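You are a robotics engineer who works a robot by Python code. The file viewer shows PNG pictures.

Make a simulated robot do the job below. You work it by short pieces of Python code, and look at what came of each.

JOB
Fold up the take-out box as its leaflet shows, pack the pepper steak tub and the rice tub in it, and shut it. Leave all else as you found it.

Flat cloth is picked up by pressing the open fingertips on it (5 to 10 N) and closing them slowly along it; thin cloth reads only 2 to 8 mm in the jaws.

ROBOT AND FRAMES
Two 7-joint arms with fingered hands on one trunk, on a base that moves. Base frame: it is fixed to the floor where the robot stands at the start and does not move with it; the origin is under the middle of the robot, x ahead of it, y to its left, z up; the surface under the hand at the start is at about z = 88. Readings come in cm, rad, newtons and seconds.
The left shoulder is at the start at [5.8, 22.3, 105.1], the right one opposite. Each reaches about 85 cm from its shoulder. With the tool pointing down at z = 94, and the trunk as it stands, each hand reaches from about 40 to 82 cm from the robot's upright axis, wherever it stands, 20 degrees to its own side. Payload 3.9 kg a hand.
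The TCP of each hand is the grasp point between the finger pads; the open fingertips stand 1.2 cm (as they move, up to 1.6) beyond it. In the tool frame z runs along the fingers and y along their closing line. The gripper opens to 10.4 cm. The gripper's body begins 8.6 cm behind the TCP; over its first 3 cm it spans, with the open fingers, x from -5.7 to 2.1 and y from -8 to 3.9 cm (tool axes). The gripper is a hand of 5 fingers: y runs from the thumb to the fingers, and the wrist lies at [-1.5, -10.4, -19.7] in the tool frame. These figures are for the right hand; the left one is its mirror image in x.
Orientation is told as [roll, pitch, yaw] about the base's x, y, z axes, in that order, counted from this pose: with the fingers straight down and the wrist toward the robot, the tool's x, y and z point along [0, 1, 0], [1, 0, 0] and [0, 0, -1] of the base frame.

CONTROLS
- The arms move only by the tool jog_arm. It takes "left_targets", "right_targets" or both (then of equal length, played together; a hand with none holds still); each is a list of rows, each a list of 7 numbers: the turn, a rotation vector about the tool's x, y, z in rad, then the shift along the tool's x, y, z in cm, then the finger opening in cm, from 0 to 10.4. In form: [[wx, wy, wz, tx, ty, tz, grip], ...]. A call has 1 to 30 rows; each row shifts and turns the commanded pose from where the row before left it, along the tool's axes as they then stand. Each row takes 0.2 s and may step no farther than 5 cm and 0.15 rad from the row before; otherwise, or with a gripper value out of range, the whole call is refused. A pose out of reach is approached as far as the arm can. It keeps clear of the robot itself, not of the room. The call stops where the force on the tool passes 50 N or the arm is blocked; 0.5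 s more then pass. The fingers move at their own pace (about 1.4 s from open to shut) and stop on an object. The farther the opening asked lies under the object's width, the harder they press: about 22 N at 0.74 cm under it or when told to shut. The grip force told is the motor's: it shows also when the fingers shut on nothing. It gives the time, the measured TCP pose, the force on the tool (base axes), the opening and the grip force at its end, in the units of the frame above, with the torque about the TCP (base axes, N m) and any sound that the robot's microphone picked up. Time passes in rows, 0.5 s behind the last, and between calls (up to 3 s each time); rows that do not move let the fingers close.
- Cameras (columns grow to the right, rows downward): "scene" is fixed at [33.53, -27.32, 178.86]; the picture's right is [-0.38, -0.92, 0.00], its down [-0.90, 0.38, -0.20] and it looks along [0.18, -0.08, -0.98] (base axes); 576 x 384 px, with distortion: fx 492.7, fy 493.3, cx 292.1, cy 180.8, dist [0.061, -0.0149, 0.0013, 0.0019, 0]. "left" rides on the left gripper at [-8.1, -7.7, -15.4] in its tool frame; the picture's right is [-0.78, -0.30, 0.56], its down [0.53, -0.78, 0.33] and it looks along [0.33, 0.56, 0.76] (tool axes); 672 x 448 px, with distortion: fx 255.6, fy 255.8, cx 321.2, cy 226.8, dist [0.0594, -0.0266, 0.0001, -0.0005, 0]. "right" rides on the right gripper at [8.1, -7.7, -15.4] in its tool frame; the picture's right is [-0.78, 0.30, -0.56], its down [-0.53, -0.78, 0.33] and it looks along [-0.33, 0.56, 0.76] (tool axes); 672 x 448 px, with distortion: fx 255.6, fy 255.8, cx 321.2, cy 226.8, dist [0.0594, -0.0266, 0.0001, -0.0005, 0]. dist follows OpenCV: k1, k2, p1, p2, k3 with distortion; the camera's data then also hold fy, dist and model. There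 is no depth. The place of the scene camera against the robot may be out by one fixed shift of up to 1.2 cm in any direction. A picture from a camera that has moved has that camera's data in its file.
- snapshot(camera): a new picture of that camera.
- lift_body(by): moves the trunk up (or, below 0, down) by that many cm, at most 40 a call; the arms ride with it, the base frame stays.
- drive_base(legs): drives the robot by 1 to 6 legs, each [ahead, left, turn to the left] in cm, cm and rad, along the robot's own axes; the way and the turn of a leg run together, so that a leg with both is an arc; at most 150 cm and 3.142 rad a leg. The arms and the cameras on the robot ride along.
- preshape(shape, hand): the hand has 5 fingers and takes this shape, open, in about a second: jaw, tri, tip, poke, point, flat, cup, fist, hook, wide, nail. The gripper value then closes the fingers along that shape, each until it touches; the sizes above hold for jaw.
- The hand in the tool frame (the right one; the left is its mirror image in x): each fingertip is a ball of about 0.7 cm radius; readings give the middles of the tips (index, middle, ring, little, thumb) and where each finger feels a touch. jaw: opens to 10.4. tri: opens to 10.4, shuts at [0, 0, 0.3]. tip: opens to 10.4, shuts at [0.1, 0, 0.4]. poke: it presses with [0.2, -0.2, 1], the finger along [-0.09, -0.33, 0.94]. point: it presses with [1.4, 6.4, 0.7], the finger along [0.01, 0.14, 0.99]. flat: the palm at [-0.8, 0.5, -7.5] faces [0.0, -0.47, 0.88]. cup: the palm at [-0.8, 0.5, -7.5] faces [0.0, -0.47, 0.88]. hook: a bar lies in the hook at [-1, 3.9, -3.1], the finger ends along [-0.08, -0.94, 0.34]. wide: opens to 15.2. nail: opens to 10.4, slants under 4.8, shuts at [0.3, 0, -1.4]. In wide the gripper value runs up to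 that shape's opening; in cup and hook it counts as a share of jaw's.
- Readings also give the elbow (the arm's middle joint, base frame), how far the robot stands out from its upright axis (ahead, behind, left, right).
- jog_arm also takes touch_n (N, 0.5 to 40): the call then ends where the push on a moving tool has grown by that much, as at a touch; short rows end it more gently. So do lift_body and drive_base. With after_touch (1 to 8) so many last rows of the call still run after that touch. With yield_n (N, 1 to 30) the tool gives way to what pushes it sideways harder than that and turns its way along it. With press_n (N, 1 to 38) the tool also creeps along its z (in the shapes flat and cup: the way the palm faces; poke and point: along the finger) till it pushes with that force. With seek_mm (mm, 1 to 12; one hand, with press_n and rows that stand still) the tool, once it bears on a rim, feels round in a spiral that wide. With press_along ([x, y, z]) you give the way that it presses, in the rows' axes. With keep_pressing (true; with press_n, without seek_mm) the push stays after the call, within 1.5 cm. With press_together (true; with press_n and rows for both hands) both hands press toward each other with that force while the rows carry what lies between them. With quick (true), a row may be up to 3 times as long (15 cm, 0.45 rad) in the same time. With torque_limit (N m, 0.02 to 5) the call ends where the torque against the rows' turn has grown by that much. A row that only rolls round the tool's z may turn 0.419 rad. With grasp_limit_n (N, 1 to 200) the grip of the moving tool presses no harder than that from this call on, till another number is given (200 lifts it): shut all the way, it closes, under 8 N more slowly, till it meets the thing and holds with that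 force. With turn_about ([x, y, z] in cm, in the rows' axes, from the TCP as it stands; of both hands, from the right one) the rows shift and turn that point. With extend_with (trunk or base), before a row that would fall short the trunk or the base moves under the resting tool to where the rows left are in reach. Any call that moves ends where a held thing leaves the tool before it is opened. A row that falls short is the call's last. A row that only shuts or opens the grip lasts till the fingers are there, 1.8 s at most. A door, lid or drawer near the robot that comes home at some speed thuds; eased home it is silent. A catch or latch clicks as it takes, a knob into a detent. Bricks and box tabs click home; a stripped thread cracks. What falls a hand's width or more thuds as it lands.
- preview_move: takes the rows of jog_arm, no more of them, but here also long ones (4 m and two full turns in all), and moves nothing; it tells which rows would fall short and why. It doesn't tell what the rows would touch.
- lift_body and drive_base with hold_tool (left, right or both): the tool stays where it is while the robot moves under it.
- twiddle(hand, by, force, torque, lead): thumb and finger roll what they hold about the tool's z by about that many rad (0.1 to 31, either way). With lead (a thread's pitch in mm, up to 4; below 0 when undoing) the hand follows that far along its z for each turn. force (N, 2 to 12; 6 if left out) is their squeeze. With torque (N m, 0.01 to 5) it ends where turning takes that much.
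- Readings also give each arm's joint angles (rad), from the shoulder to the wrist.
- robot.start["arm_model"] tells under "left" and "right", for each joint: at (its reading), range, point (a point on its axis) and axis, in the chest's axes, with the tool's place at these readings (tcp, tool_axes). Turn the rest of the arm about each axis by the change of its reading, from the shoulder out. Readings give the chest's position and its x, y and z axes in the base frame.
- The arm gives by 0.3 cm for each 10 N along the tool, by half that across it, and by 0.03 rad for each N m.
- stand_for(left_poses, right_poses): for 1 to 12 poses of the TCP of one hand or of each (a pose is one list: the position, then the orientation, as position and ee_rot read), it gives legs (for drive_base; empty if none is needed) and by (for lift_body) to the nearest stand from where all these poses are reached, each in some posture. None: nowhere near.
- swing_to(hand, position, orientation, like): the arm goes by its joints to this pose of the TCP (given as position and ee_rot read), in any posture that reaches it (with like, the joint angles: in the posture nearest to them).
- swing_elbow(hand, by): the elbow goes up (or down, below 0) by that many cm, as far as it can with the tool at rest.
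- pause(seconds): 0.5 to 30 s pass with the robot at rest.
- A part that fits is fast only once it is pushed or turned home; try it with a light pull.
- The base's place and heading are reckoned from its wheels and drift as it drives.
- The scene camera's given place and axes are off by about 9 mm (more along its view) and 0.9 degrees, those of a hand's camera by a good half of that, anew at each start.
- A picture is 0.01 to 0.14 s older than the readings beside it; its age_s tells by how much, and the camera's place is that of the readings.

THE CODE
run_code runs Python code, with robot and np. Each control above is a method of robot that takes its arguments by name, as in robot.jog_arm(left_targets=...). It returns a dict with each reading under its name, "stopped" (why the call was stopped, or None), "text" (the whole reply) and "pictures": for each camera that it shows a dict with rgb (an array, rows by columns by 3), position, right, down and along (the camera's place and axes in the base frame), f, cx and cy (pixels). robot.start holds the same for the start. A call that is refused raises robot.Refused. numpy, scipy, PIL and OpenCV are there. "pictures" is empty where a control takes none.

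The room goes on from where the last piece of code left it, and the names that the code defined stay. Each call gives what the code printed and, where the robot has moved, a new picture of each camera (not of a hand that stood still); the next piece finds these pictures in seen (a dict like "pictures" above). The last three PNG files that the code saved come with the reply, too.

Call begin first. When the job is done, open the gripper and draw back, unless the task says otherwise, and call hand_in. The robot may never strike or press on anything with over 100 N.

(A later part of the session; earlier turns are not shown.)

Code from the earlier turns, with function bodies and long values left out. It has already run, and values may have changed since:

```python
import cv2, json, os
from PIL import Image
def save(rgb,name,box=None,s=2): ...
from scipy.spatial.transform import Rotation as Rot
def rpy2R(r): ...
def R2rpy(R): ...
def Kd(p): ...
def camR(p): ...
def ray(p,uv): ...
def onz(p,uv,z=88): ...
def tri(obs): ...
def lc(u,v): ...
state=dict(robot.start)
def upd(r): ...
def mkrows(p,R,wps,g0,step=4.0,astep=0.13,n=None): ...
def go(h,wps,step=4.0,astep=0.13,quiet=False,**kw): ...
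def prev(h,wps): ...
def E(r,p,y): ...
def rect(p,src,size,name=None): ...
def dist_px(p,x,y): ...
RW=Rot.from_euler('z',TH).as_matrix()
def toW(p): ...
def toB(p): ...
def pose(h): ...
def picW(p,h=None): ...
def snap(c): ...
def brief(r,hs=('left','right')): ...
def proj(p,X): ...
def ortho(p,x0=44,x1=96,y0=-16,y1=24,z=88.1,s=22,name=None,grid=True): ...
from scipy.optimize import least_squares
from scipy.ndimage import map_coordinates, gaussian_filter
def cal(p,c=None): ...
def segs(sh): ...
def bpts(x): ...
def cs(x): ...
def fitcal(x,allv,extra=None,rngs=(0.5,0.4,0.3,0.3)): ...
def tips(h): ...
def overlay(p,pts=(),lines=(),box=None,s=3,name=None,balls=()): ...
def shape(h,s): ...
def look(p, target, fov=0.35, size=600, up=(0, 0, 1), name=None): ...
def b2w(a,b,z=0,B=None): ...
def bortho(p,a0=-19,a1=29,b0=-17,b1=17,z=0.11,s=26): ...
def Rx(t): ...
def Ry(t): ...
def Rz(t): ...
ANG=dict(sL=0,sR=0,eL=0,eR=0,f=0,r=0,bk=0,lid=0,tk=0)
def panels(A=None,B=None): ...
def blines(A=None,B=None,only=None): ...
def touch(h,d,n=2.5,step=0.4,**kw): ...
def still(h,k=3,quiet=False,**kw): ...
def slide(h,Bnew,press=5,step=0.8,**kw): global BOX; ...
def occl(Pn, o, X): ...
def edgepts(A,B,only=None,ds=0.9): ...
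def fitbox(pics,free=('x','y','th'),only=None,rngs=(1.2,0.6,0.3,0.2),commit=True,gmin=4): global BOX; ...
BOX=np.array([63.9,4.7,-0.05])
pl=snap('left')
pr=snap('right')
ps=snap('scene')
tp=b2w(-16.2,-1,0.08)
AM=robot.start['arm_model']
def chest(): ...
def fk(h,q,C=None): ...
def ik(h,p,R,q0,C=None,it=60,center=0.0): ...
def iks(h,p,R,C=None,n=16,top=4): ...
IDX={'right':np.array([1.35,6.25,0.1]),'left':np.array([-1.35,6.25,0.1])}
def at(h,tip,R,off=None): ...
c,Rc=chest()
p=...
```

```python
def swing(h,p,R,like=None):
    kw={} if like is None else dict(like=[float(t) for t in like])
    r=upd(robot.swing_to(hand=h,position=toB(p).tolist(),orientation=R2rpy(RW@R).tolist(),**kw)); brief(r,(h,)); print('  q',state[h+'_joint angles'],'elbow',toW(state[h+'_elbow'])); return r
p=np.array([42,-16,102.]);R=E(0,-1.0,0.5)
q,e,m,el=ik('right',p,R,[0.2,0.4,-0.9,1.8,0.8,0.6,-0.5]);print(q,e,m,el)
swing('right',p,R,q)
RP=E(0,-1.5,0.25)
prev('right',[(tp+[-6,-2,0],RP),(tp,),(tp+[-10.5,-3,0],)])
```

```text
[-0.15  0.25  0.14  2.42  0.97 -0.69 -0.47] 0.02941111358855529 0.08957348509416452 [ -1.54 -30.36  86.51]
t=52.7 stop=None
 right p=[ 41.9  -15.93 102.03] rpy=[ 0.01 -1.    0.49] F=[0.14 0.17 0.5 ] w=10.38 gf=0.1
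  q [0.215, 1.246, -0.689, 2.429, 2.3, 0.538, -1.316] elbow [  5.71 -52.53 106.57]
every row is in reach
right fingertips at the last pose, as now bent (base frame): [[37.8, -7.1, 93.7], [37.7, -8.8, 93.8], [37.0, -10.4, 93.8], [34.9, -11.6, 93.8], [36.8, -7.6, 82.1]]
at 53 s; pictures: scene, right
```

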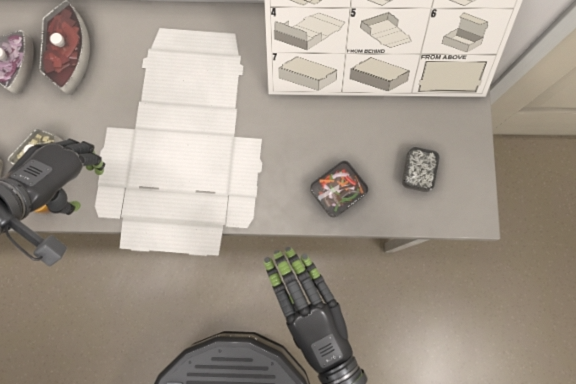

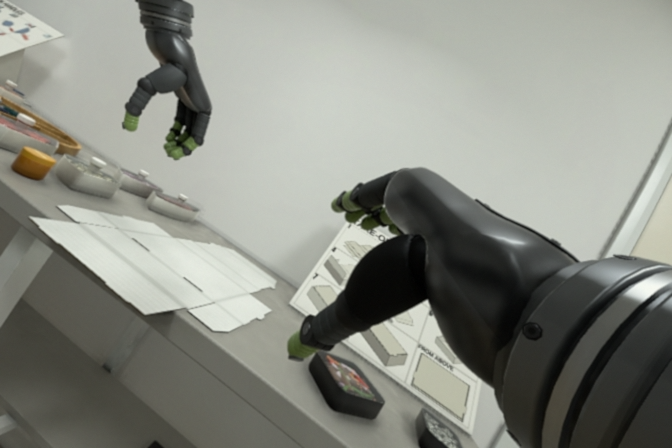

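```python
shape('right','tri')
RP=E(0,-1.55,0.2)
tp=b2w(-16.1,0,0.08)
go('right',[([39,-8,94],E(0,-1.3,0.35),4.0),(tp+[-6,-1.2,0],RP)],step=3)
go('right',[(tp+[-2.5,-0.5,0],RP)],step=1,touch_n=4)
print(tips('right'),state['right_joint angles'])
pl=snap('left');overlay(pl,lines=blines(),balls=tips('right'),box=(330,100,672,448),s=3,name='a.png');
```

```text
t=56.9 stop=None
 right p=[41.75  4.05 88.09] rpy=[-0.29 -1.55  0.5 ] F=[-0.12 -0.49  0.2 ] w=4.03 gf=0.1
t=58.8 stop=None
 right p=[45.51  5.28 87.95] rpy=[ 0.01 -1.55  0.19] F=[-0.01 -0.22  0.4 ] w=4.03 gf=0.1
[[45.84  6.29 90.63]
 [46.14  4.43 90.58]
 [40.65  1.65 87.42]
 [40.1   0.39 87.27]
 [45.75  5.32 85.22]] [0.241, 0.138, -1.065, 1.374, 0.951, 1.122, -0.885]
at 59 s; pictures: scene, right, a.png
```

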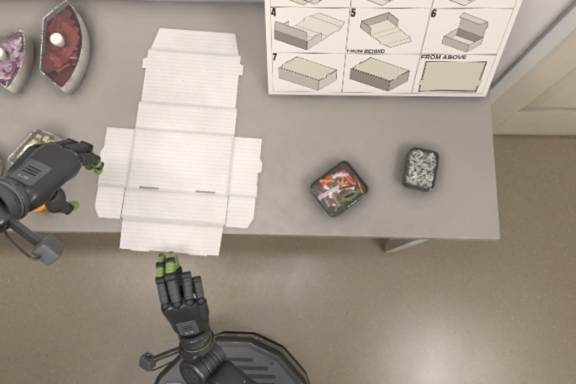

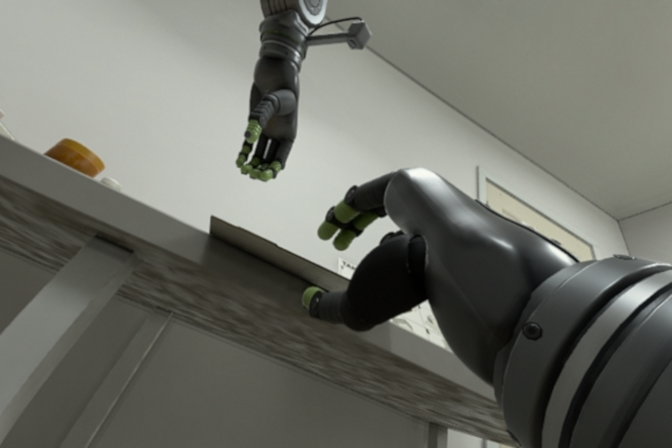

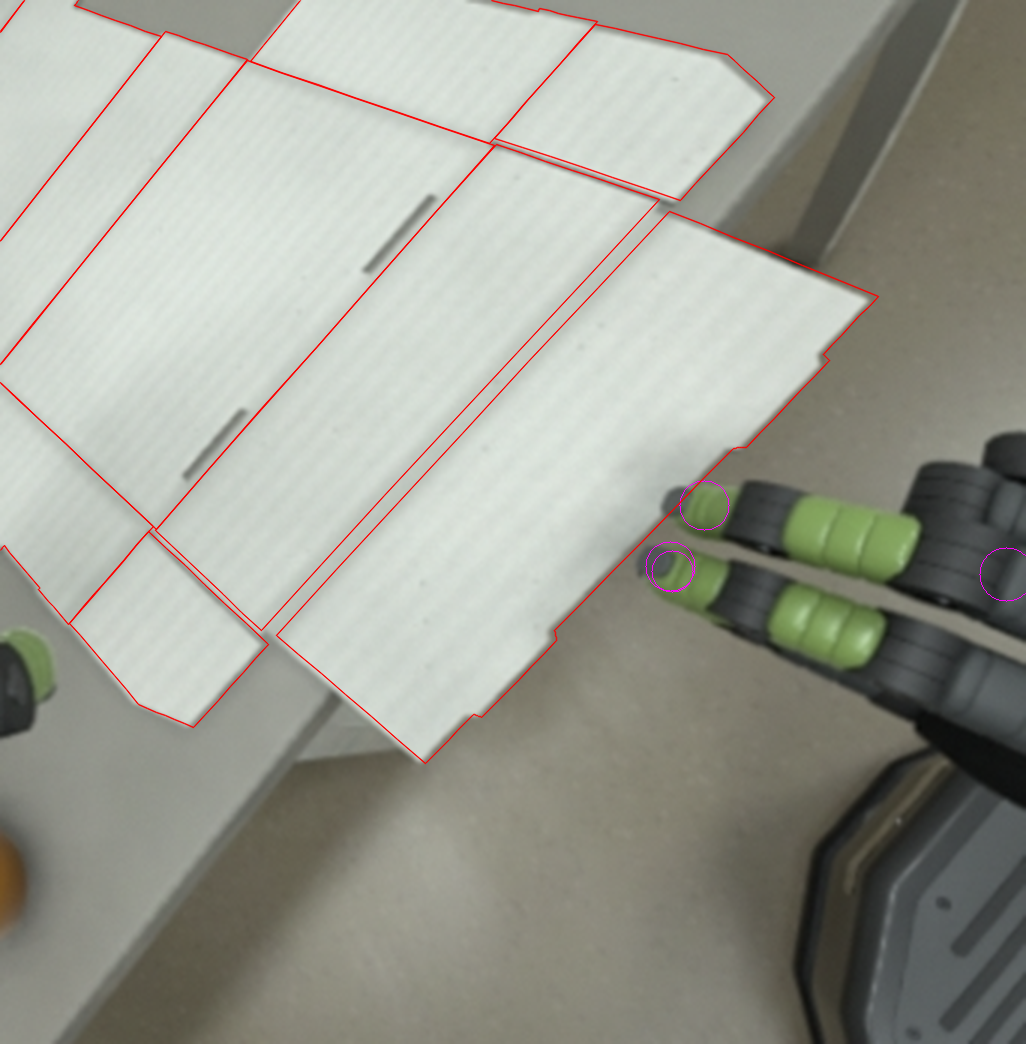

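```python
go('right',[(tp+[0,0,0.08],RP,2.0)],step=0.8,touch_n=4)
r=go('right',[(None,None,0.0)],grasp_limit_n=8); still('right',3)
print(tips('right'))
def carry(h,Bnew,step=1.0,dz=0,**kw):
    global BOX
    p,R=pose(h); dth=Bnew[2]-BOX[2]
    q=Rz(dth)@(p-[BOX[0],BOX[1],0])+[Bnew[0],Bnew[1],dz]
    r=go(h,[(q,Rz(dth)@R)],step=step,astep=0.04,**kw); BOX=np.array(Bnew,float); return r
carry('right',[58.5,3,-0.02])
pl=snap('left');overlay(pl,lines=blines(),balls=tips('right'),box=(230,50,672,448),s=2.5,name='a.png');
```

```text
t=60.4 stop=None
 right p=[47.93  5.2  88.03] rpy=[-0.03 -1.55  0.23] F=[ 0.84  0.58 -0.3 ] w=1.80 gf=0.0
t=62.0 stop=None
 right p=[47.9   5.2  88.04] rpy=[-0.03 -1.55  0.23] F=[0.  0.  0.8] w=0.02 gf=7.9
  | left_mean force: [0.03, -0.05, -0.11]
  | right_mean force: [-0.04, -0.24, 0.68]
  | right_touch: [[0.88, 0.01, 0.44], [-0.92, -0.06, 0.35], -, -, [-0.02, -0.15, 0.15]]
t=62.9 stop=None
 right p=[47.91  5.21 88.05] rpy=[-0.04 -1.55  0.23] F=[-0.2   0.46  2.4 ] w=0.02 gf=8.2
  | left_mean force: [0.19, 0.13, 0.04]
  | right_mean force: [0.16, -0.29, 1.46]
  | right_touch: [[0.93, 0.02, 0.46], [-0.91, 0.0, 0.38], -, -, [0.03, -0.2, 0.19]]
[[48.11  6.16 88.45]
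 [48.48  4.39 88.67]
 [41.97  1.4  87.6 ]
 [41.68  0.11 87.61]
 [48.16  5.26 87.21]]
t=64.4 stop=None
 right p=[42.3   2.89 87.99] rpy=[ 0.12 -1.55  0.11] F=[ 1.13 -0.6   0.2 ] w=0.02 gf=8.6
  | right_touch: [[0.86, -0.06, 0.39], [-0.94, -0.02, 0.31], -, -, [-0.06, -0.2, 0.27]]
at 64 s; pictures: scene, right, a.png
```

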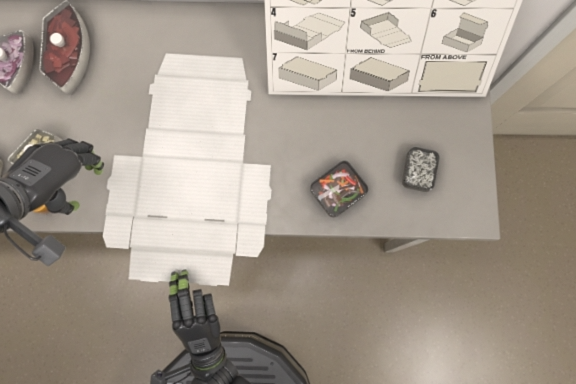

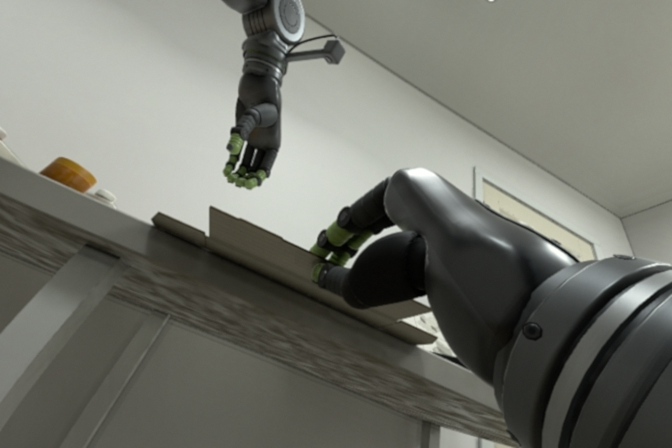

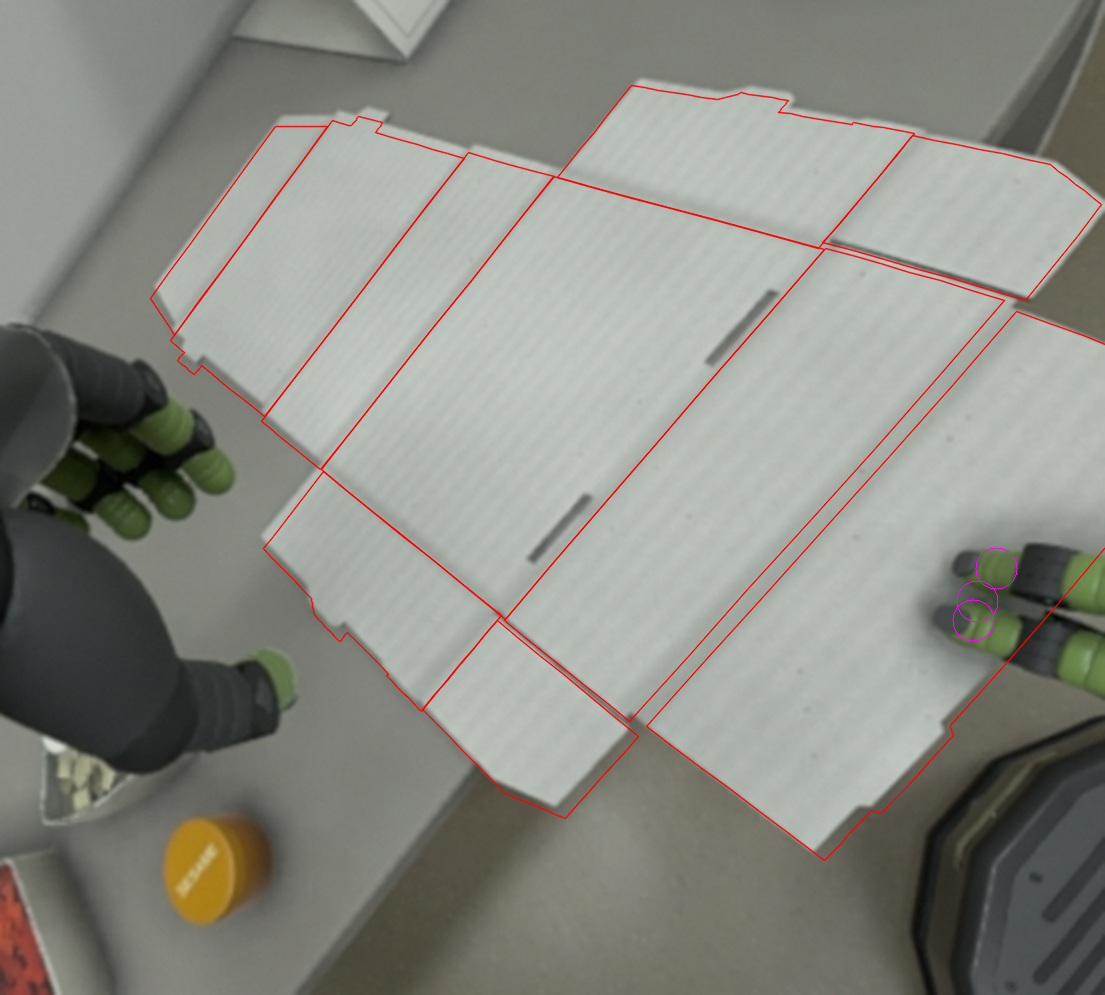

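```python
ps=snap('scene'); fitbox([pl,ps],only=('base','bk','lid','tk','sL','sR'))
carry('right',[53.4,1.9,0.003])
pl=snap('left');ps=snap('scene'); fitbox([pl,ps],only=('base','bk','lid','tk','sL','sR'))
go('right',[(None,None,4.0)]); 
p,R=pose('right'); go('right',[(p+[-3,-2,0],),(p+[-3,-14,0],E(0,-1.3,0.45))],step=2)
pl=snap('left');overlay(pl,lines=blines(),box=(230,50,672,448),s=2.5,name='a.png');
```

```text
fit [58.83  2.68 -0.04] {} n 451 med 0.27
t=66.1 stop=None
 right p=[36.84  1.57 88.01] rpy=[ 0.02 -1.55  0.25] F=[-0.26  0.1   0.  ] w=0.02 gf=8.0
  | right_touch: [[0.93, 0.07, 0.41], [-0.95, 0.06, 0.44], -, -, [-0.03, -0.12, 0.21]]
fit [53.33  1.8  -0.01] {} n 431 med 0.26
t=67.8 stop=None
 right p=[36.86  1.6  88.01] rpy=[ 0.04 -1.55  0.23] F=[-0.42  0.47  0.1 ] w=4.07 gf=0.2
  | left_mean force: [0.0, 0.19, 0.11]
  | right_mean force: [0.1, -0.17, -0.1]
t=70.6 stop=None
 right p=[ 34.01 -12.46  87.88] rpy=[ 0.   -1.31  0.45] F=[-0.82  0.63 -1.  ] w=4.08 gf=0.0
at 71 s; pictures: scene, right, a.png
```

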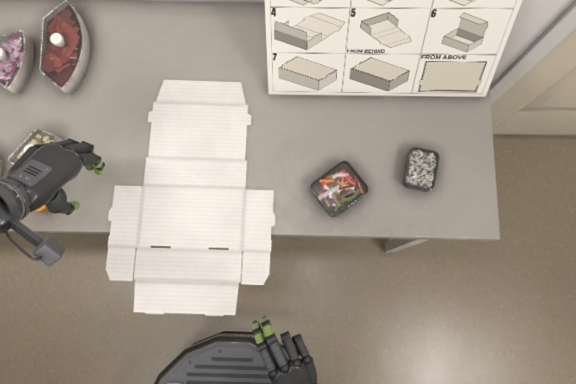

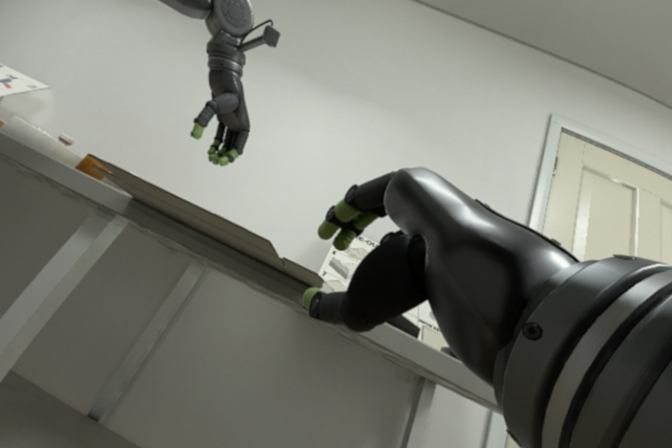

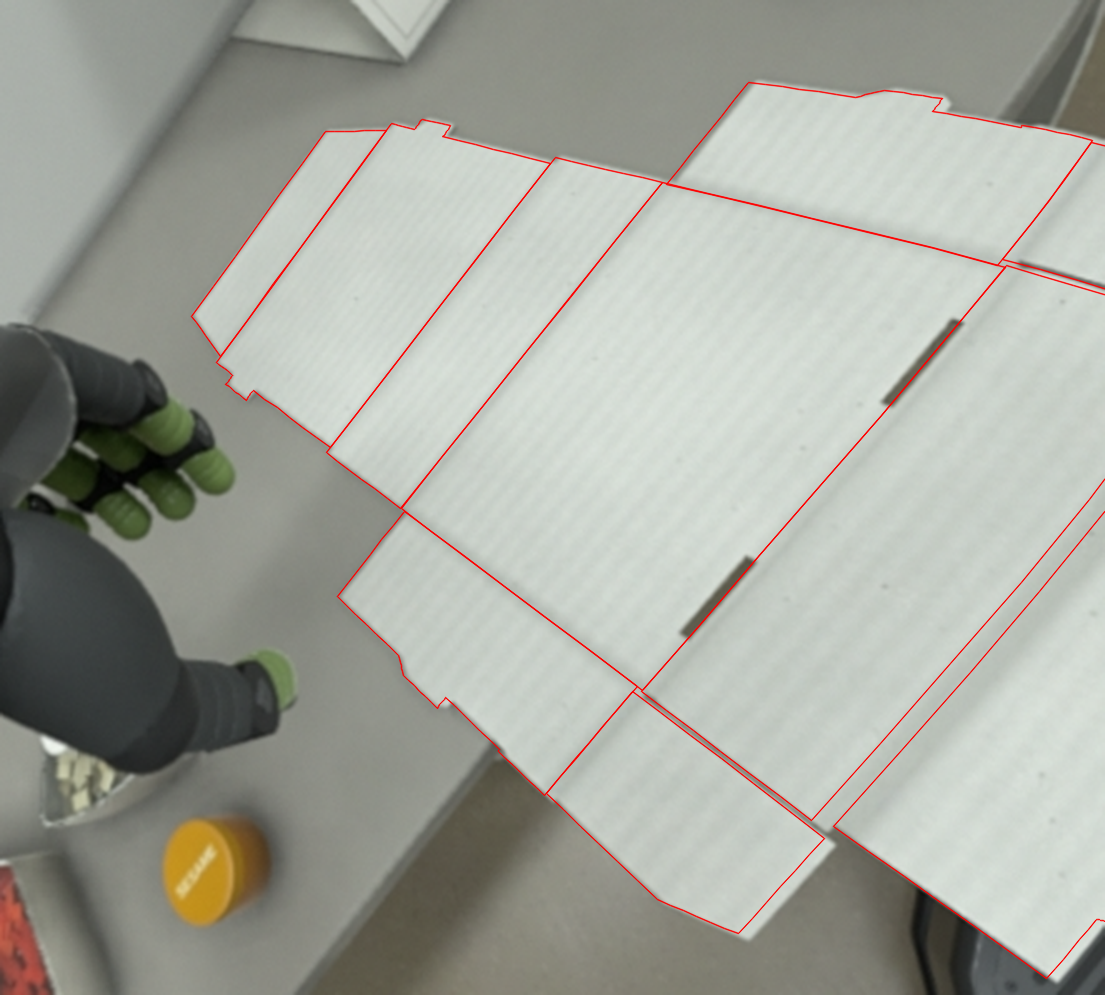

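```python
ps=snap('scene');pr=snap('right'); fitbox([pl,ps],free=('x','y','th','eL','eR','f','r','sL','sR'))
def hold(h,a,b,yaw,w=5.0,F=10,zap=8,pitch=0.0):
    R=E(0,pitch,yaw+BOX[2])
    go(h,[(b2w(a,b,zap),R,w),(b2w(a,b,2.3),R)],quiet=True)
    touch(h,[0,0,-1.5],n=3,step=0.2,quiet=True)
    return still(h,8,press_n=F,keep_pressing=True)
hold('left',1.2,1.5,-0.9)
R1=E(0,-1.05,0.6)
go('right',[(at('right',b2w(-10,-22,-1),R1),R1)])
shape('right','point'); still('right',5); print(state['right_fingertips'])
```

```text
fit [53.23  1.74 -0.01] {'eL': 3, 'eR': 1, 'f': 4, 'r': -1, 'sL': 0, 'sR': 1} n 595 med 0.46
t=76.5 stop=None
 left p=[54.3   3.19 89.4 ] rpy=[-0.    0.   -0.91] F=[-1.33  0.3  11.6 ] w=5.03 gf=0.0
  | left_mean force: [0.37, 0.95, 9.15]
  | left_still pressing with: 10
  | left_touch: [[-0.97, 3.51, 1.2], [0.89, 3.09, 1.22], -, -, [-0.24, -3.77, 1.26]]
  | right_mean force: [0.07, 0.05, -0.23]
t=77.9 stop=None
 right p=[ 41.28 -23.34  81.89] rpy=[ 0.   -1.05  0.6 ] F=[ 0.04 -0.09  0.2 ] w=4.08 gf=0.0
  | left_still pressing with: 10
  | left_touch: [[-1.0, 3.45, 1.21], [0.66, 3.11, 1.18], -, -, [-0.39, -3.82, 1.19]]
t=81.8 stop=None
 right p=[ 41.42 -22.94  81.98] rpy=[-0.   -1.05  0.6 ] F=[-0.26  0.1  -0.3 ] w=9.61 gf=0.1
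  | left_mean force: [0.32, -0.11, 10.32]
  | left_still pressing with: 10
  | left_touch: [-, [0.87, 3.01, 1.2], -, -, [-0.4, -3.6, 1.21]]
  | right_mean force: [-0.03, 0.06, -0.19]
[[1.42, 6.3, -0.03], [-0.97, -0.69, -5.85], [-2.52, -1.01, -6.32], [-3.69, -1.02, -6.64], [1.73, 3.06, -2.68]]
at 82 s; pictures: scene, right, left
```

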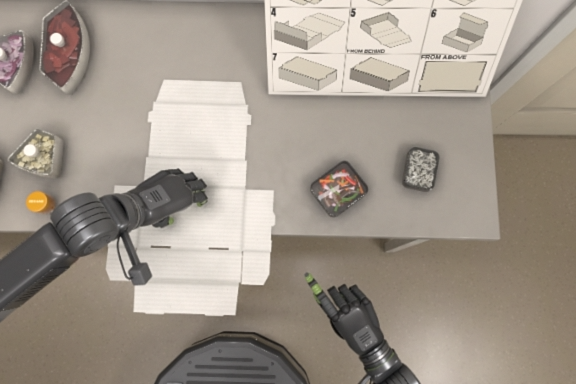

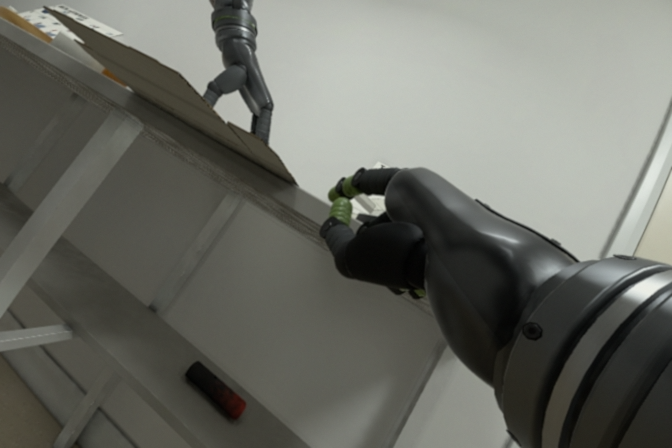

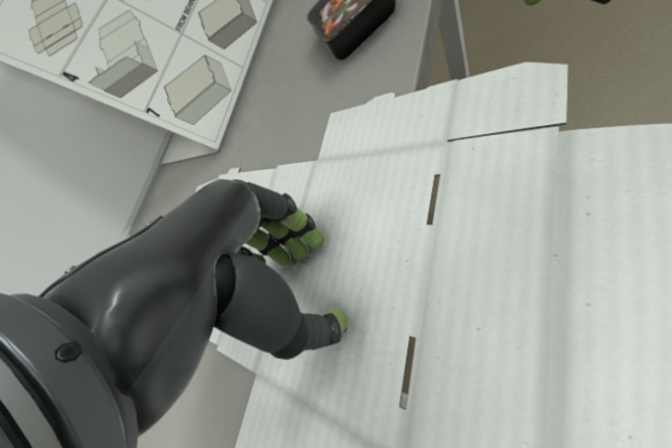

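```python
IDX={'right':np.array([1.42,6.3,-0.03]),'left':np.array([-1.42,6.3,-0.03])}
def side_tip(s,th,a,rho=4.2,off=0.8):
    t=np.radians(th); return b2w(a,s*(9.63+rho*np.cos(t)+off*np.sin(t)),0.08+rho*np.sin(t)-off*np.cos(t))
def W(h,tip,R): return (at(h,tip,R),R)
def tinfo(h): print('   idx',tips(h)[0],'touch',state.get(h+'_touch'))
h='right'
go(h,[W(h,b2w(-8,-17,-3),R1),W(h,b2w(-5,-13.9,-2.8),R1)],step=1,touch_n=5); tinfo(h)
go(h,[W(h,side_tip(-1,th,-5),R1) for th in(0,10,20,30)],step=0.5,touch_n=8); still(h,4); tinfo(h)
pl=snap('left'); overlay(pl,lines=blines(dict(sR=35)),balls=tips('right')[:1],box=(280,0,672,260),s=3,name='a.png');
```

```text
t=86.4 stop=None
 right p=[ 46.32 -15.13  79.48] rpy=[ 0.   -1.05  0.6 ] F=[-0.32  1.5   0.5 ] w=9.61 gf=0.1
  | left_still pressing with: 10
  | left_touch: [[-1.02, 3.4, 1.19], [0.7, 3.02, 1.23], -, -, [-0.41, -3.75, 1.2]]
   idx [ 48.08 -12.21  84.96] touch [[0.93, 0.07, 0.41], [-0.95, 0.06, 0.44], None, None, [-0.03, -0.12, 0.21]]
t=89.2 stop=None
 right p=[ 46.29 -14.7   83.88] rpy=[ 0.   -1.05  0.6 ] F=[ 0.11 -0.5  -2.  ] w=9.61 gf=0.1
  | left_still pressing with: 10
  | left_touch: [-, [0.78, 3.07, 1.24], -, -, [-0.41, -3.84, 1.18]]
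  | right_touch: [[1.59, 6.73, -1.69], -, -, -, -]
t=90.3 stop=None
 right p=[ 46.29 -14.74  83.89] rpy=[ 0.   -1.05  0.6 ] F=[-0.03  0.32 -1.5 ] w=9.61 gf=0.2
  | left_mean force: [-0.94, -0.53, 9.62]
  | left_still pressing with: 10
  | left_touch: [-, [0.78, 3.08, 1.19], -, -, [-0.29, -3.76, 1.28]]
  | right_mean force: [-0.23, -0.9, -1.73]
  | right_touch: [[1.8, 6.8, -1.79], -, -, -, -]
   idx [ 48.11 -11.86  89.36] touch [[1.8, 6.8, -1.79], None, None, None, None]
at 90 s; pictures: scene, right, a.png
```

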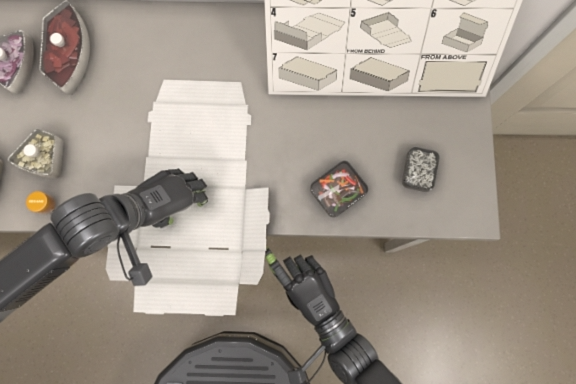

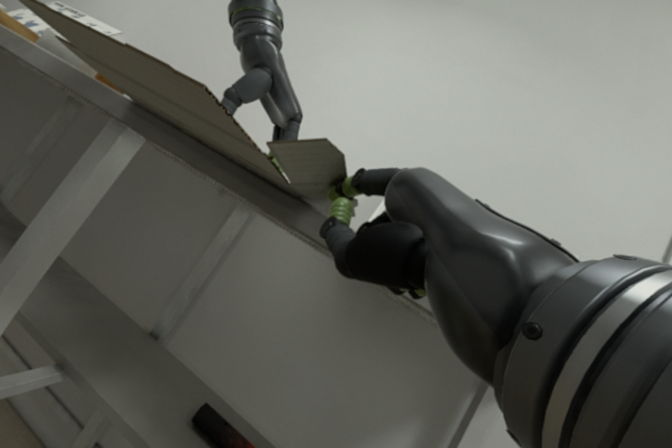

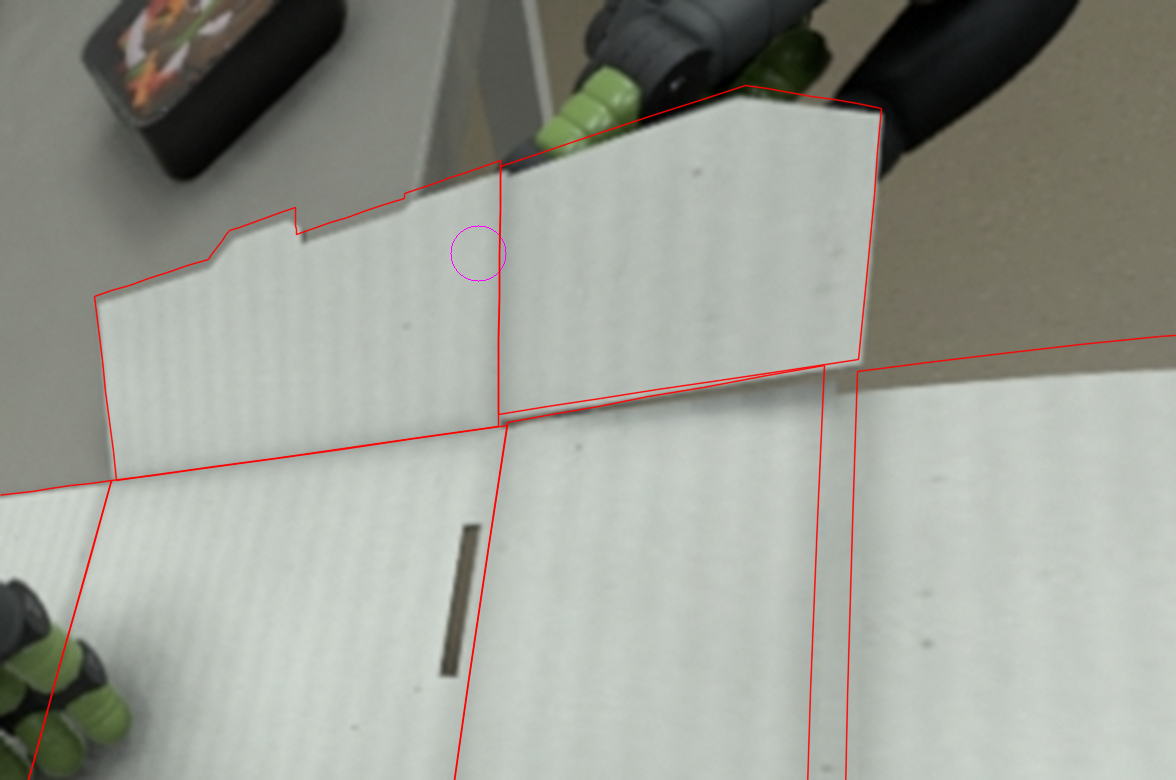

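```python
def upd(r):
    if 'left_position' in r and 'stopped' in r:
        for k in('left_touch','right_touch'): state.pop(k,None)
    for k,v in r.items():
        if k not in('pictures',): state[k]=v
    return r
path=[(45,-5,-0.95,0.65),(60,-5,-0.8,0.7),(75,-4.6,-0.65,0.8),(90,-4.2,-0.55,0.9)]
go(h,[W(h,side_tip(-1,th,a),E(0,pi,ya)) for th,a,pi,ya in path],step=0.7,astep=0.06,touch_n=8); still(h,4); tinfo(h)
R2=E(0,-0.55,0.9)
go(h,[W(h,side_tip(-1,th,-4.2),R2) for th in(100,110,120)],step=0.5,touch_n=8); still(h,4); tinfo(h)
pl=snap('left'); ps=snap('scene'); ANG['sR']=120; ANG['f']=0; fitbox([pl,ps],free=('x','y','th','sR','eR','f','r'),rngs=(0.7,0.4,0.2))
overlay(pl,lines=blines(),balls=tips('right')[:1],box=(280,0,672,260),s=3,name='a.png');
go(h,[W(h,side_tip(-1,th,-4.2),R2) for th in(100,80)]+[W(h,b2w(-4.2,-16,4.5),R2)],step=0.7); still(h,5)
pl=snap('left'); overlay(pl,lines=blines(dict(sR=90)),balls=tips('right')[:1],box=(280,0,672,260),s=3,name='b.png');
```

```text
t=93.5 stop=None
 right p=[ 46.88 -13.66  88.88] rpy=[-0.   -0.55  0.91] F=[-0.18 -0.84 -0.2 ] w=9.61 gf=0.1
  | left_still pressing with: 10
  | left_touch: [[-1.0, 3.28, 1.17], [0.74, 3.13, 1.23], -, -, [-0.43, -3.67, 1.17]]
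  | right_touch: [[1.89, 6.92, 0.36], -, -, -, -]
t=95.0 stop=None
 right p=[ 46.89 -13.67  88.91] rpy=[-0.   -0.55  0.9 ] F=[-0.13 -1.47 -0.2 ] w=9.61 gf=0.1
  | left_mean force: [0.31, 0.37, 9.17]
  | left_still pressing with: 10
  | left_touch: [[-1.01, 3.51, 1.2], [0.78, 2.99, 1.2], -, -, [-0.46, -3.66, 1.18]]
  | right_mean force: [-0.84, -0.9, 0.19]
  | right_touch: [[1.74, 6.78, 0.52], -, -, -, -]
   idx [49.12 -8.65 92.2 ] touch [[1.74, 6.78, 0.52], None, None, None, None]
t=97.5 stop=None
 right p=[ 46.68 -11.66  88.72] rpy=[ 0.   -0.55  0.89] F=[-0.09 -1.56  1.5 ] w=0.01 gf=0.0
  | left_still pressing with: 10
  | left_touch: [-, [0.73, 3.24, 1.22], -, -, [-0.33, -3.74, 1.25]]
  | right_touch: [[1.82, 6.79, 0.46], -, -, -, -]
t=98.8 stop=None
 right p=[ 46.69 -11.65  88.71] rpy=[ 0.   -0.55  0.89] F=[ 0.54 -0.75  0.6 ] w=0.01 gf=0.0
  | left_mean force: [-0.22, -0.43, 9.51]
  | left_still pressing with: 10
  | left_touch: [[-0.95, 3.41, 1.27], [0.78, 3.16, 1.16], -, -, [-0.33, -3.64, 1.14]]
  | right_mean force: [0.03, -1.07, 0.61]
  | right_touch: [[1.99, 6.76, 0.55], -, -, -, -]
   idx [48.98 -6.57 91.99] touch [[1.99, 6.76, 0.55], None, None, None, None]
fit [53.57  1.84 -0.01] {'sR': 120, 'eR': -4, 'f': 0, 'r': -2} n 375 med 0.23
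t=102.0 stop=None
 right p=[ 46.96 -19.17  89.22] rpy=[-0.   -0.55  0.9 ] F=[-0.14 -0.17 -0.1 ] w=0.01 gf=0.0
  | left_still pressing with: 10
  | left_touch: [[-1.06, 3.44, 1.18], [0.78, 3.13, 1.24], -, -, [-0.36, -3.7, 1.2]]
t=103.0 stop=None
 right p=[ 46.97 -19.17  89.21] rpy=[-0.   -0.55  0.9 ] F=[-0.01  0.54  1.  ] w=0.01 gf=0.1
  | left_mean force: [0.2, 0.35, 9.42]
  | left_still pressing with: 10
  | left_touch: [[-1.02, 3.45, 1.24], [0.79, 3.12, 1.17], -, -, [-0.43, -3.66, 1.16]]
  | right_mean force: [0.08, 0.21, 0.16]
at 103 s; pictures: scene, right, a.png, b.png
```

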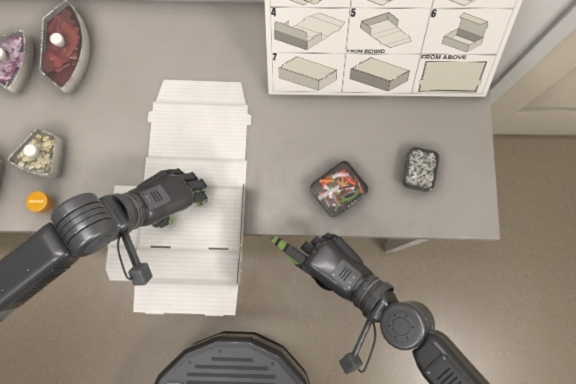

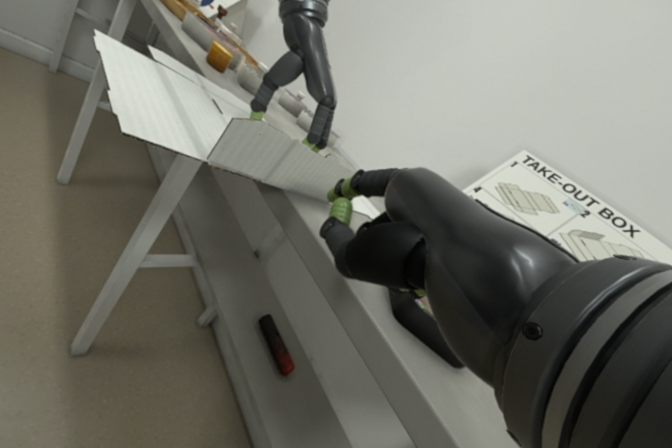

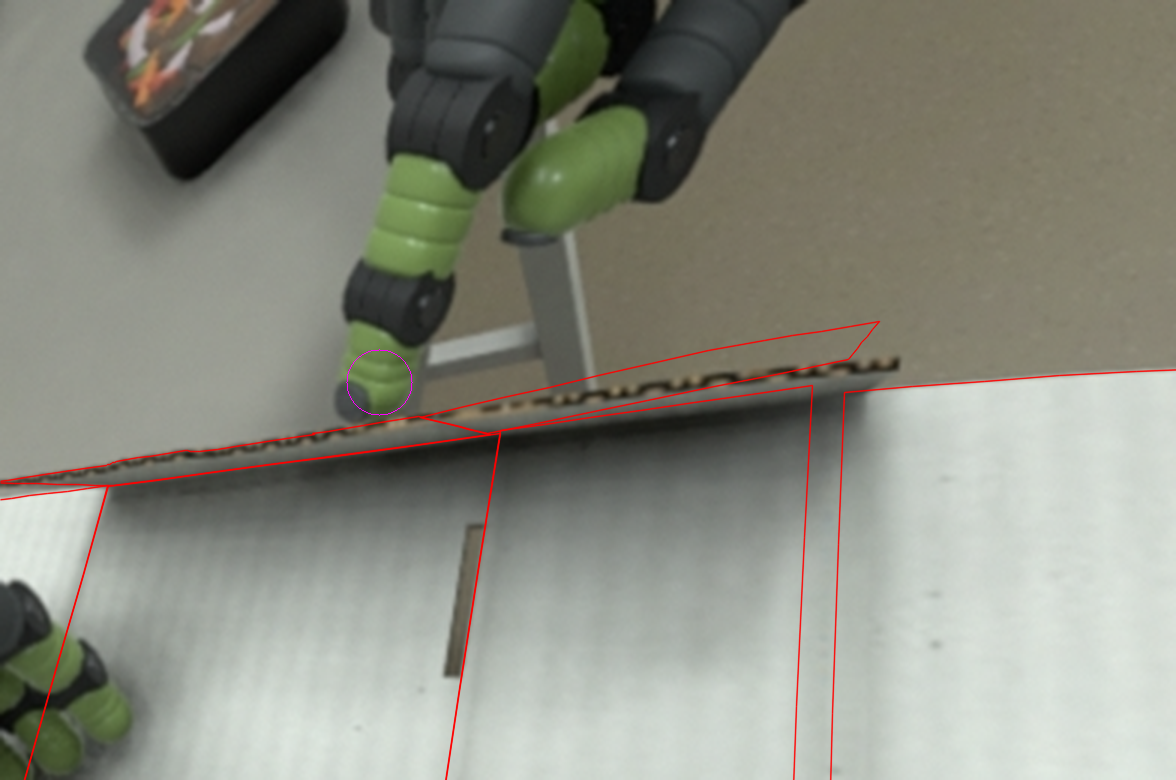

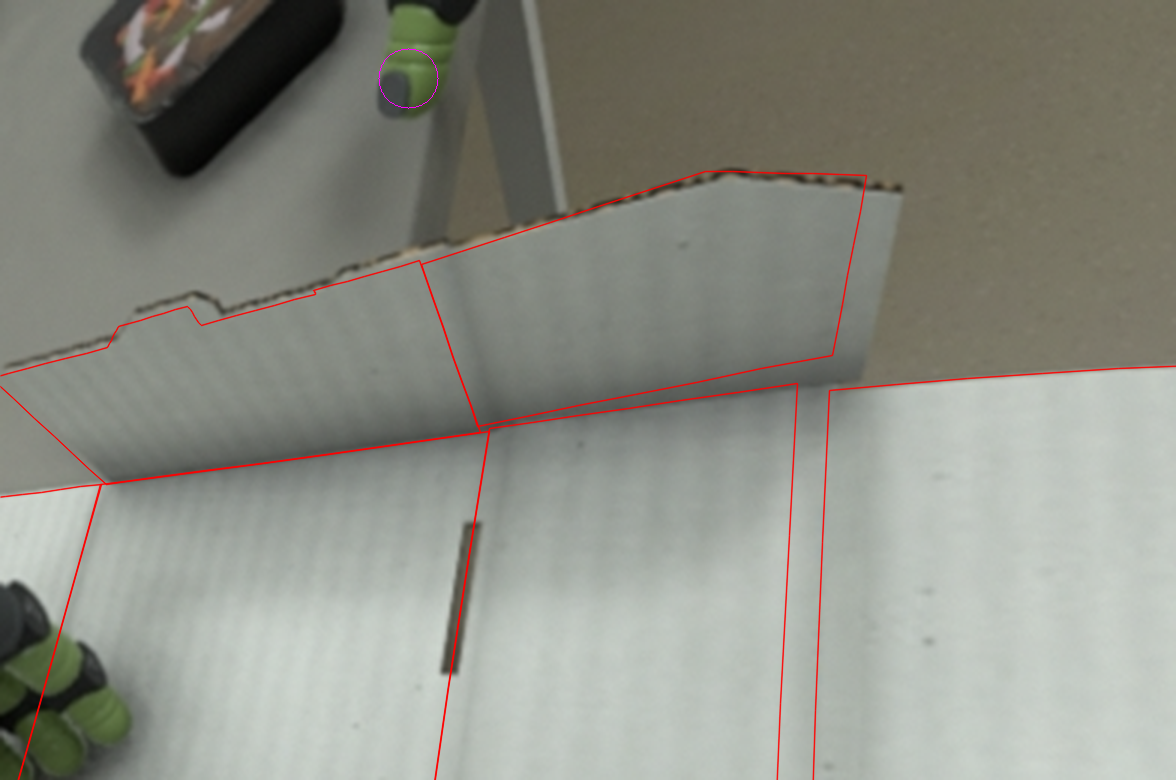

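```python
def caps(h,p=None,R=None,ft=None,arm=True):
    if p is None: p,R=pose(h)
    m=np.array([1,1,1.]) if h=='right' else np.array([-1,1,1.])
    ft=np.array(state[h+'_fingertips'] if ft is None else ft)
    w=lambda v: p+R@(np.array(v,float)*m)
    C=[(w([-1.5,-4.5,-12.5]),w([-1.5,-10.4,-19.7]),4.8),(w([0.3,-3,-11]),w([0.6,3.3,-7.8]),2.2),(w([-3.6,-3,-11]),w([-3.6,2.5,-8]),2.2),(w([8.8,-8.7,-16.8]),w([8.8,-8.8,-16.9]),3.0),(w([8.8,-8.7,-16.8]),w([0,-9,-18]),1.5)]
    for i,b in enumerate([[1.2,3.6,-7.5],[-1.1,3.8,-7.3],[-3.2,3.3,-7.5],[-5,2.2,-8]]): 
        C.append((w(b),p+R@ft[i],1.2))
        if ft[i][2]<-4: C+= [(w(b),w([b[0]*.9,2.6,-2.8]),1.2),(w([b[0]*.9,2.6,-2.8]),p+R@ft[i],1.2)]
    C.append((w([1.2,-2.2,-9.3]),p+R@ft[4],1.6))
    if arm: C.append((w([-1.5,-10.4,-19.7]),toW(state[h+'_elbow']),6))
    return C
_snap=snap
def snap(c):
    p=_snap(c); p['caps']=caps('left')+caps('right'); return p
def handhid(p,o,X):
    hid=np.zeros(len(X),bool); d=X-o; L=np.linalg.norm(d,axis=1); d=d/L[:,None]
    for a,b,r in p.get('caps',[]):
        for t in np.linspace(0,1,max(2,int(np.linalg.norm(b-a)/r*2)+1)):
            c=a+(b-a)*t-o
            if np.linalg.norm(c)<r+1.5: continue
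            s=d@c; hid|=(s>0)&(s<L+1)&(c@c-s*s<(r+0.2)**2)
    return hid
_bl=blines
def blines(A=None,B=None,only=None):
    L=_bl(A,B,only)
    if only is None or 'base' in only:
        for s in(1,-1):
            q=b2w(np.array([-5.35,-5.35,-5.72,-5.72]),s*np.array([3.52,7.2,7.2,3.52]),0.1,B); L+=[(q[i],q[(i+1)%4]) for i in range(4)]
    return L
import inspect
def fitbox(pics,free=('x','y','th'),only=None,rngs=(1.0,0.6,0.3,0.2),commit=True,gmin=4):
    global BOX
    def unpack(v):
        B=BOX.copy();A=dict(ANG)
        for k,t in zip(free,v):
            if k in('x','y'): B['xy'.index(k)]=t
            elif k=='th': B[2]=t/10
            else: A[k]=t*10
        return A,B
    v=np.array([BOX['xy'.index(k)] if k in('x','y') else BOX[2]*10 if k=='th' else ANG[k]/10 for k in free],float); v0=v.copy()
    for rng in rngs:
        A,B=unpack(v); X,T=edgepts(A,B,only); Pn=panels(A,B); obs=[]
        for p in pics:
            q=cal(p); g=gaussian_filter(np.asarray(p['rgb'],float).mean(2),0.6); hid=occl(Pn,q['position'],X)|handhid(p,q['position'],X)
            u0=proj(q,X); d=proj(q,X+0.1*T)-u0; n=np.c_[-d[:,1],d[:,0]]/(np.linalg.norm(d,axis=1)[:,None]+1e-9); ob=[]
            for i in np.where(~hid)[0]:
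                dep=(X[i]-q['position'])@q['along']
                if dep<3: continue
                w=max(2.5,rng*q['f']/dep); ts=np.arange(-w,w+.01,0.25); uv=u0[i]+ts[:,None]*n[i]
                if uv.min()<2 or uv[:,0].max()>g.shape[1]-3 or uv[:,1].max()>g.shape[0]-3: continue
                pr=map_coordinates(g,[uv[:,1],uv[:,0]],order=1)
                if pr.max()<100: continue
                gr=gaussian_filter(abs(np.gradient(pr))*4,2); k=np.argmax(gr*np.exp(-0.5*(ts/w)**2))
                if gr[k]<gmin or k==0 or k==len(gr)-1: continue
                ob.append((i,*uv[k],*n[i],min(gr[k],20)/20))
            obs.append((q,np.array(ob)))
        def res(v):
            X,_=edgepts(*unpack(v),only)
            return np.concatenate([((proj(q,X[ob[:,0].astype(int)])-ob[:,1:3])*ob[:,3:5]).sum(1)*ob[:,5] for q,ob in obs if len(ob)]+[(v-v0)*0.05])
        s=least_squares(res,v,loss='cauchy',f_scale=max(1.0,rng*3)); v=s.x
    A,B=unpack(v); print('fit',[round(float(t),3) for t in B],{k:round(A[k]) for k in free if k in A},'n',len(s.fun),'med',np.median(abs(s.fun)).round(2))
    if commit: BOX=B; ANG.update(A)
    return A,B
def snap3(): return [snap(c) for c in('left','right','scene')]
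def show3(pics,target=None,name='a.png',fovs=(0.6,0.6,0.2),lines=True,size=(700,600),A=None):
    target=b2w(0,0,2) if target is None else target; ims=[]
    for p in pics:
        q=cal(p); d=np.linalg.norm(target-q['position']); fov=min(0.9,(fovs if np.isscalar(fovs) else 17)/d)
        a=(target-q['position'])/d
        vp=look(p,target,fov,size,up=(1,0,0) if a[2]<-0.9 else (0,0,1))
        im=vp['rgb']
        if lines:
            X=[];Pn=panels(A)
            for a_,b_ in blines(A):
                k=max(2,int(np.linalg.norm(b_-a_)/0.3)); X+=[a_+(b_-a_)*t for t in np.arange(k)/k]
            X=np.array(X); X=X[~occl(Pn,q['position'],X)]
            for u in proj(vp,X):
                if abs(u).max()<3000: cv2.circle(im,(int(u[0]),int(u[1])),1,(255,0,0),-1)
        ims.append(im)
    Image.fromarray(np.hstack(ims)).save(name)
BOX=np.array([53.25,1.76,-0.01]); ANG.update(sR=87,eR=0,f=0,r=0)
pics=snap3(); fitbox(pics,free=('x','y','th','sR','eR','f','r'),rngs=(0.5,0.3,0.2)); show3(pics,b2w(-4,-3,2))
```

```text
fit [53.407, 1.865, -0.01] {'sR': 88, 'eR': 1, 'f': 0, 'r': -1} n 682 med 0.34
at 103 s; pictures: none, as the robot has not moved
```

View /workdir/runs/start0/a.png

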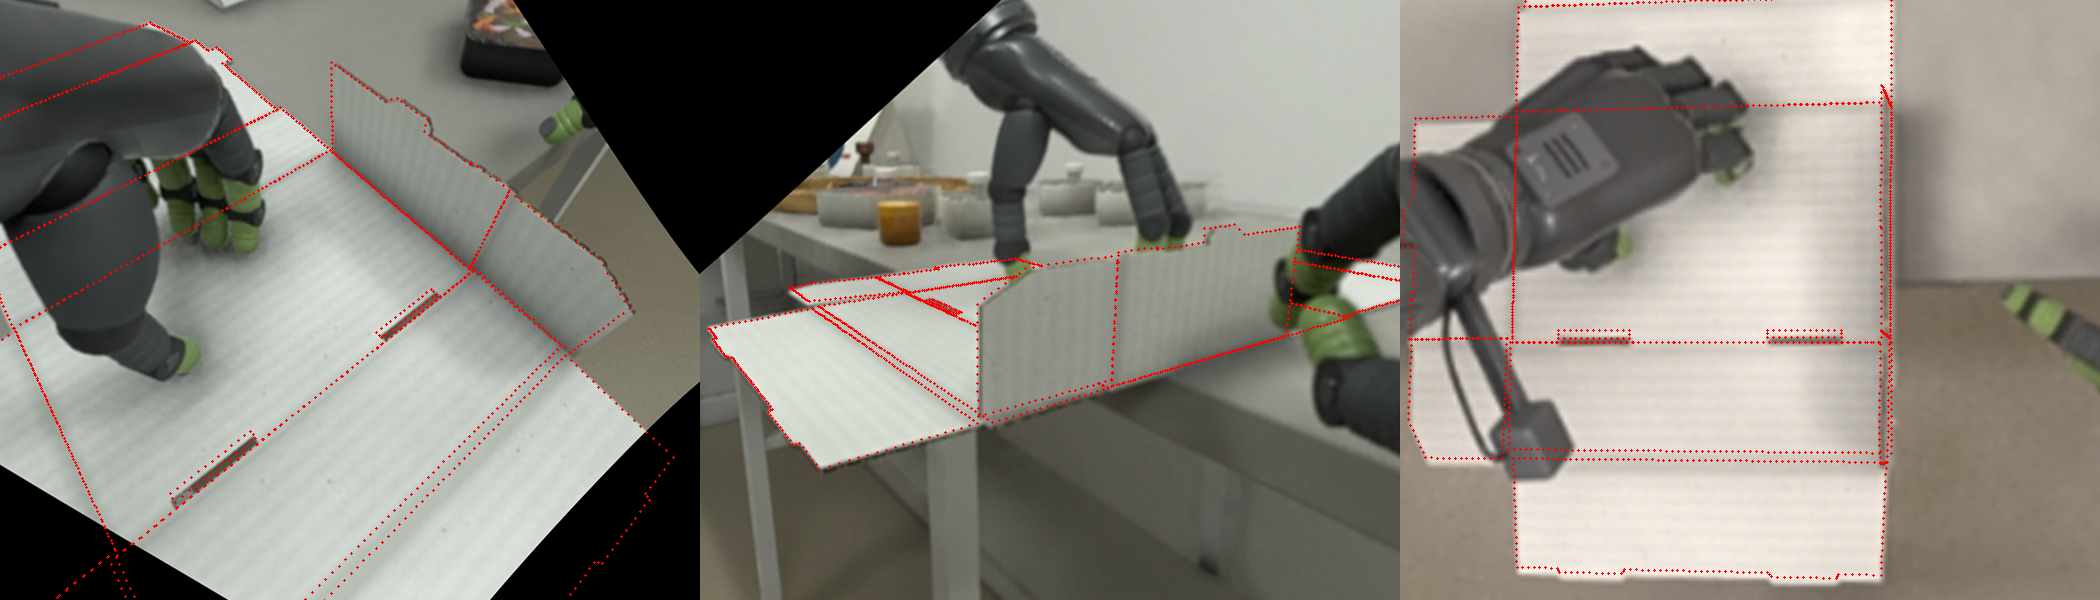

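```python
_show3=show3
def show3(pics,target=None,name='a.png',fovs=17,lines=True,size=(640,600),A=None): _show3(pics,target,name,fovs,lines,size,A)
BOX=np.array([53.3,1.82,-0.01])
p,R=pose('left'); go('left',[(p+[0,0,9],),([44,20,100],E(0,-0.5,-0.7))],step=3)
p,R=pose('right'); go('right',[(p+[0,-1,10],)],step=3); shape('right','jaw')
hold('right',1.2,-1.5,0.9,zap=11)
print(state['right_joint angles'],state['left_joint angles'])
shape('left','point'); h='left'
L1=E(0,-1.05,-0.6)
prev(h,[W(h,b2w(-10,22,5),L1),W(h,b2w(-10,22,-3),L1),W(h,b2w(-5,13.9,-2.8),L1),W(h,side_tip(1,60,-5),E(0,-0.8,-0.7)),W(h,side_tip(1,122,-4.2),E(0,-0.55,-0.9))])
```

```text
t=106.2 stop=None
 left p=[43.9  20.13 99.24] rpy=[-0.  -0.5 -0.7] F=[ 0.35 -0.06 -0.7 ] w=5.03 gf=0.1
t=107.4 stop=None
 right p=[ 46.99 -19.93  99.07] rpy=[-0.   -0.55  0.9 ] F=[-0.39  0.16 -0.3 ] w=0.01 gf=0.0
t=115.7 stop=None
 right p=[54.35  0.23 89.34] rpy=[-0.   -0.    0.89] F=[-0.35 -2.22  9.9 ] w=5.02 gf=0.0
  | left_mean force: [0.06, 0.04, 0.14]
  | right_mean force: [-0.64, -0.68, 9.35]
  | right_still pressing with: 10
  | right_touch: [[0.95, 3.36, 1.24], [-0.91, 3.15, 1.15], -, -, [0.35, -3.68, 1.21]]
[1.637, 0.398, -1.909, 1.473, 1.461, -0.611, 0.274] [0.593, 1.321, -0.705, 2.246, 1.086, -0.471, 0.267]
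every row is in reach
left fingertips at the last pose, as now bent (base frame): [[51.5, -4.6, 92.1], [51.5, 4.6, 93.2], [52.8, 5.4, 93.1], [54.1, 5.8, 93.5], [50.0, -0.9, 92.9]]
at 117 s; pictures: scene, right, left
```

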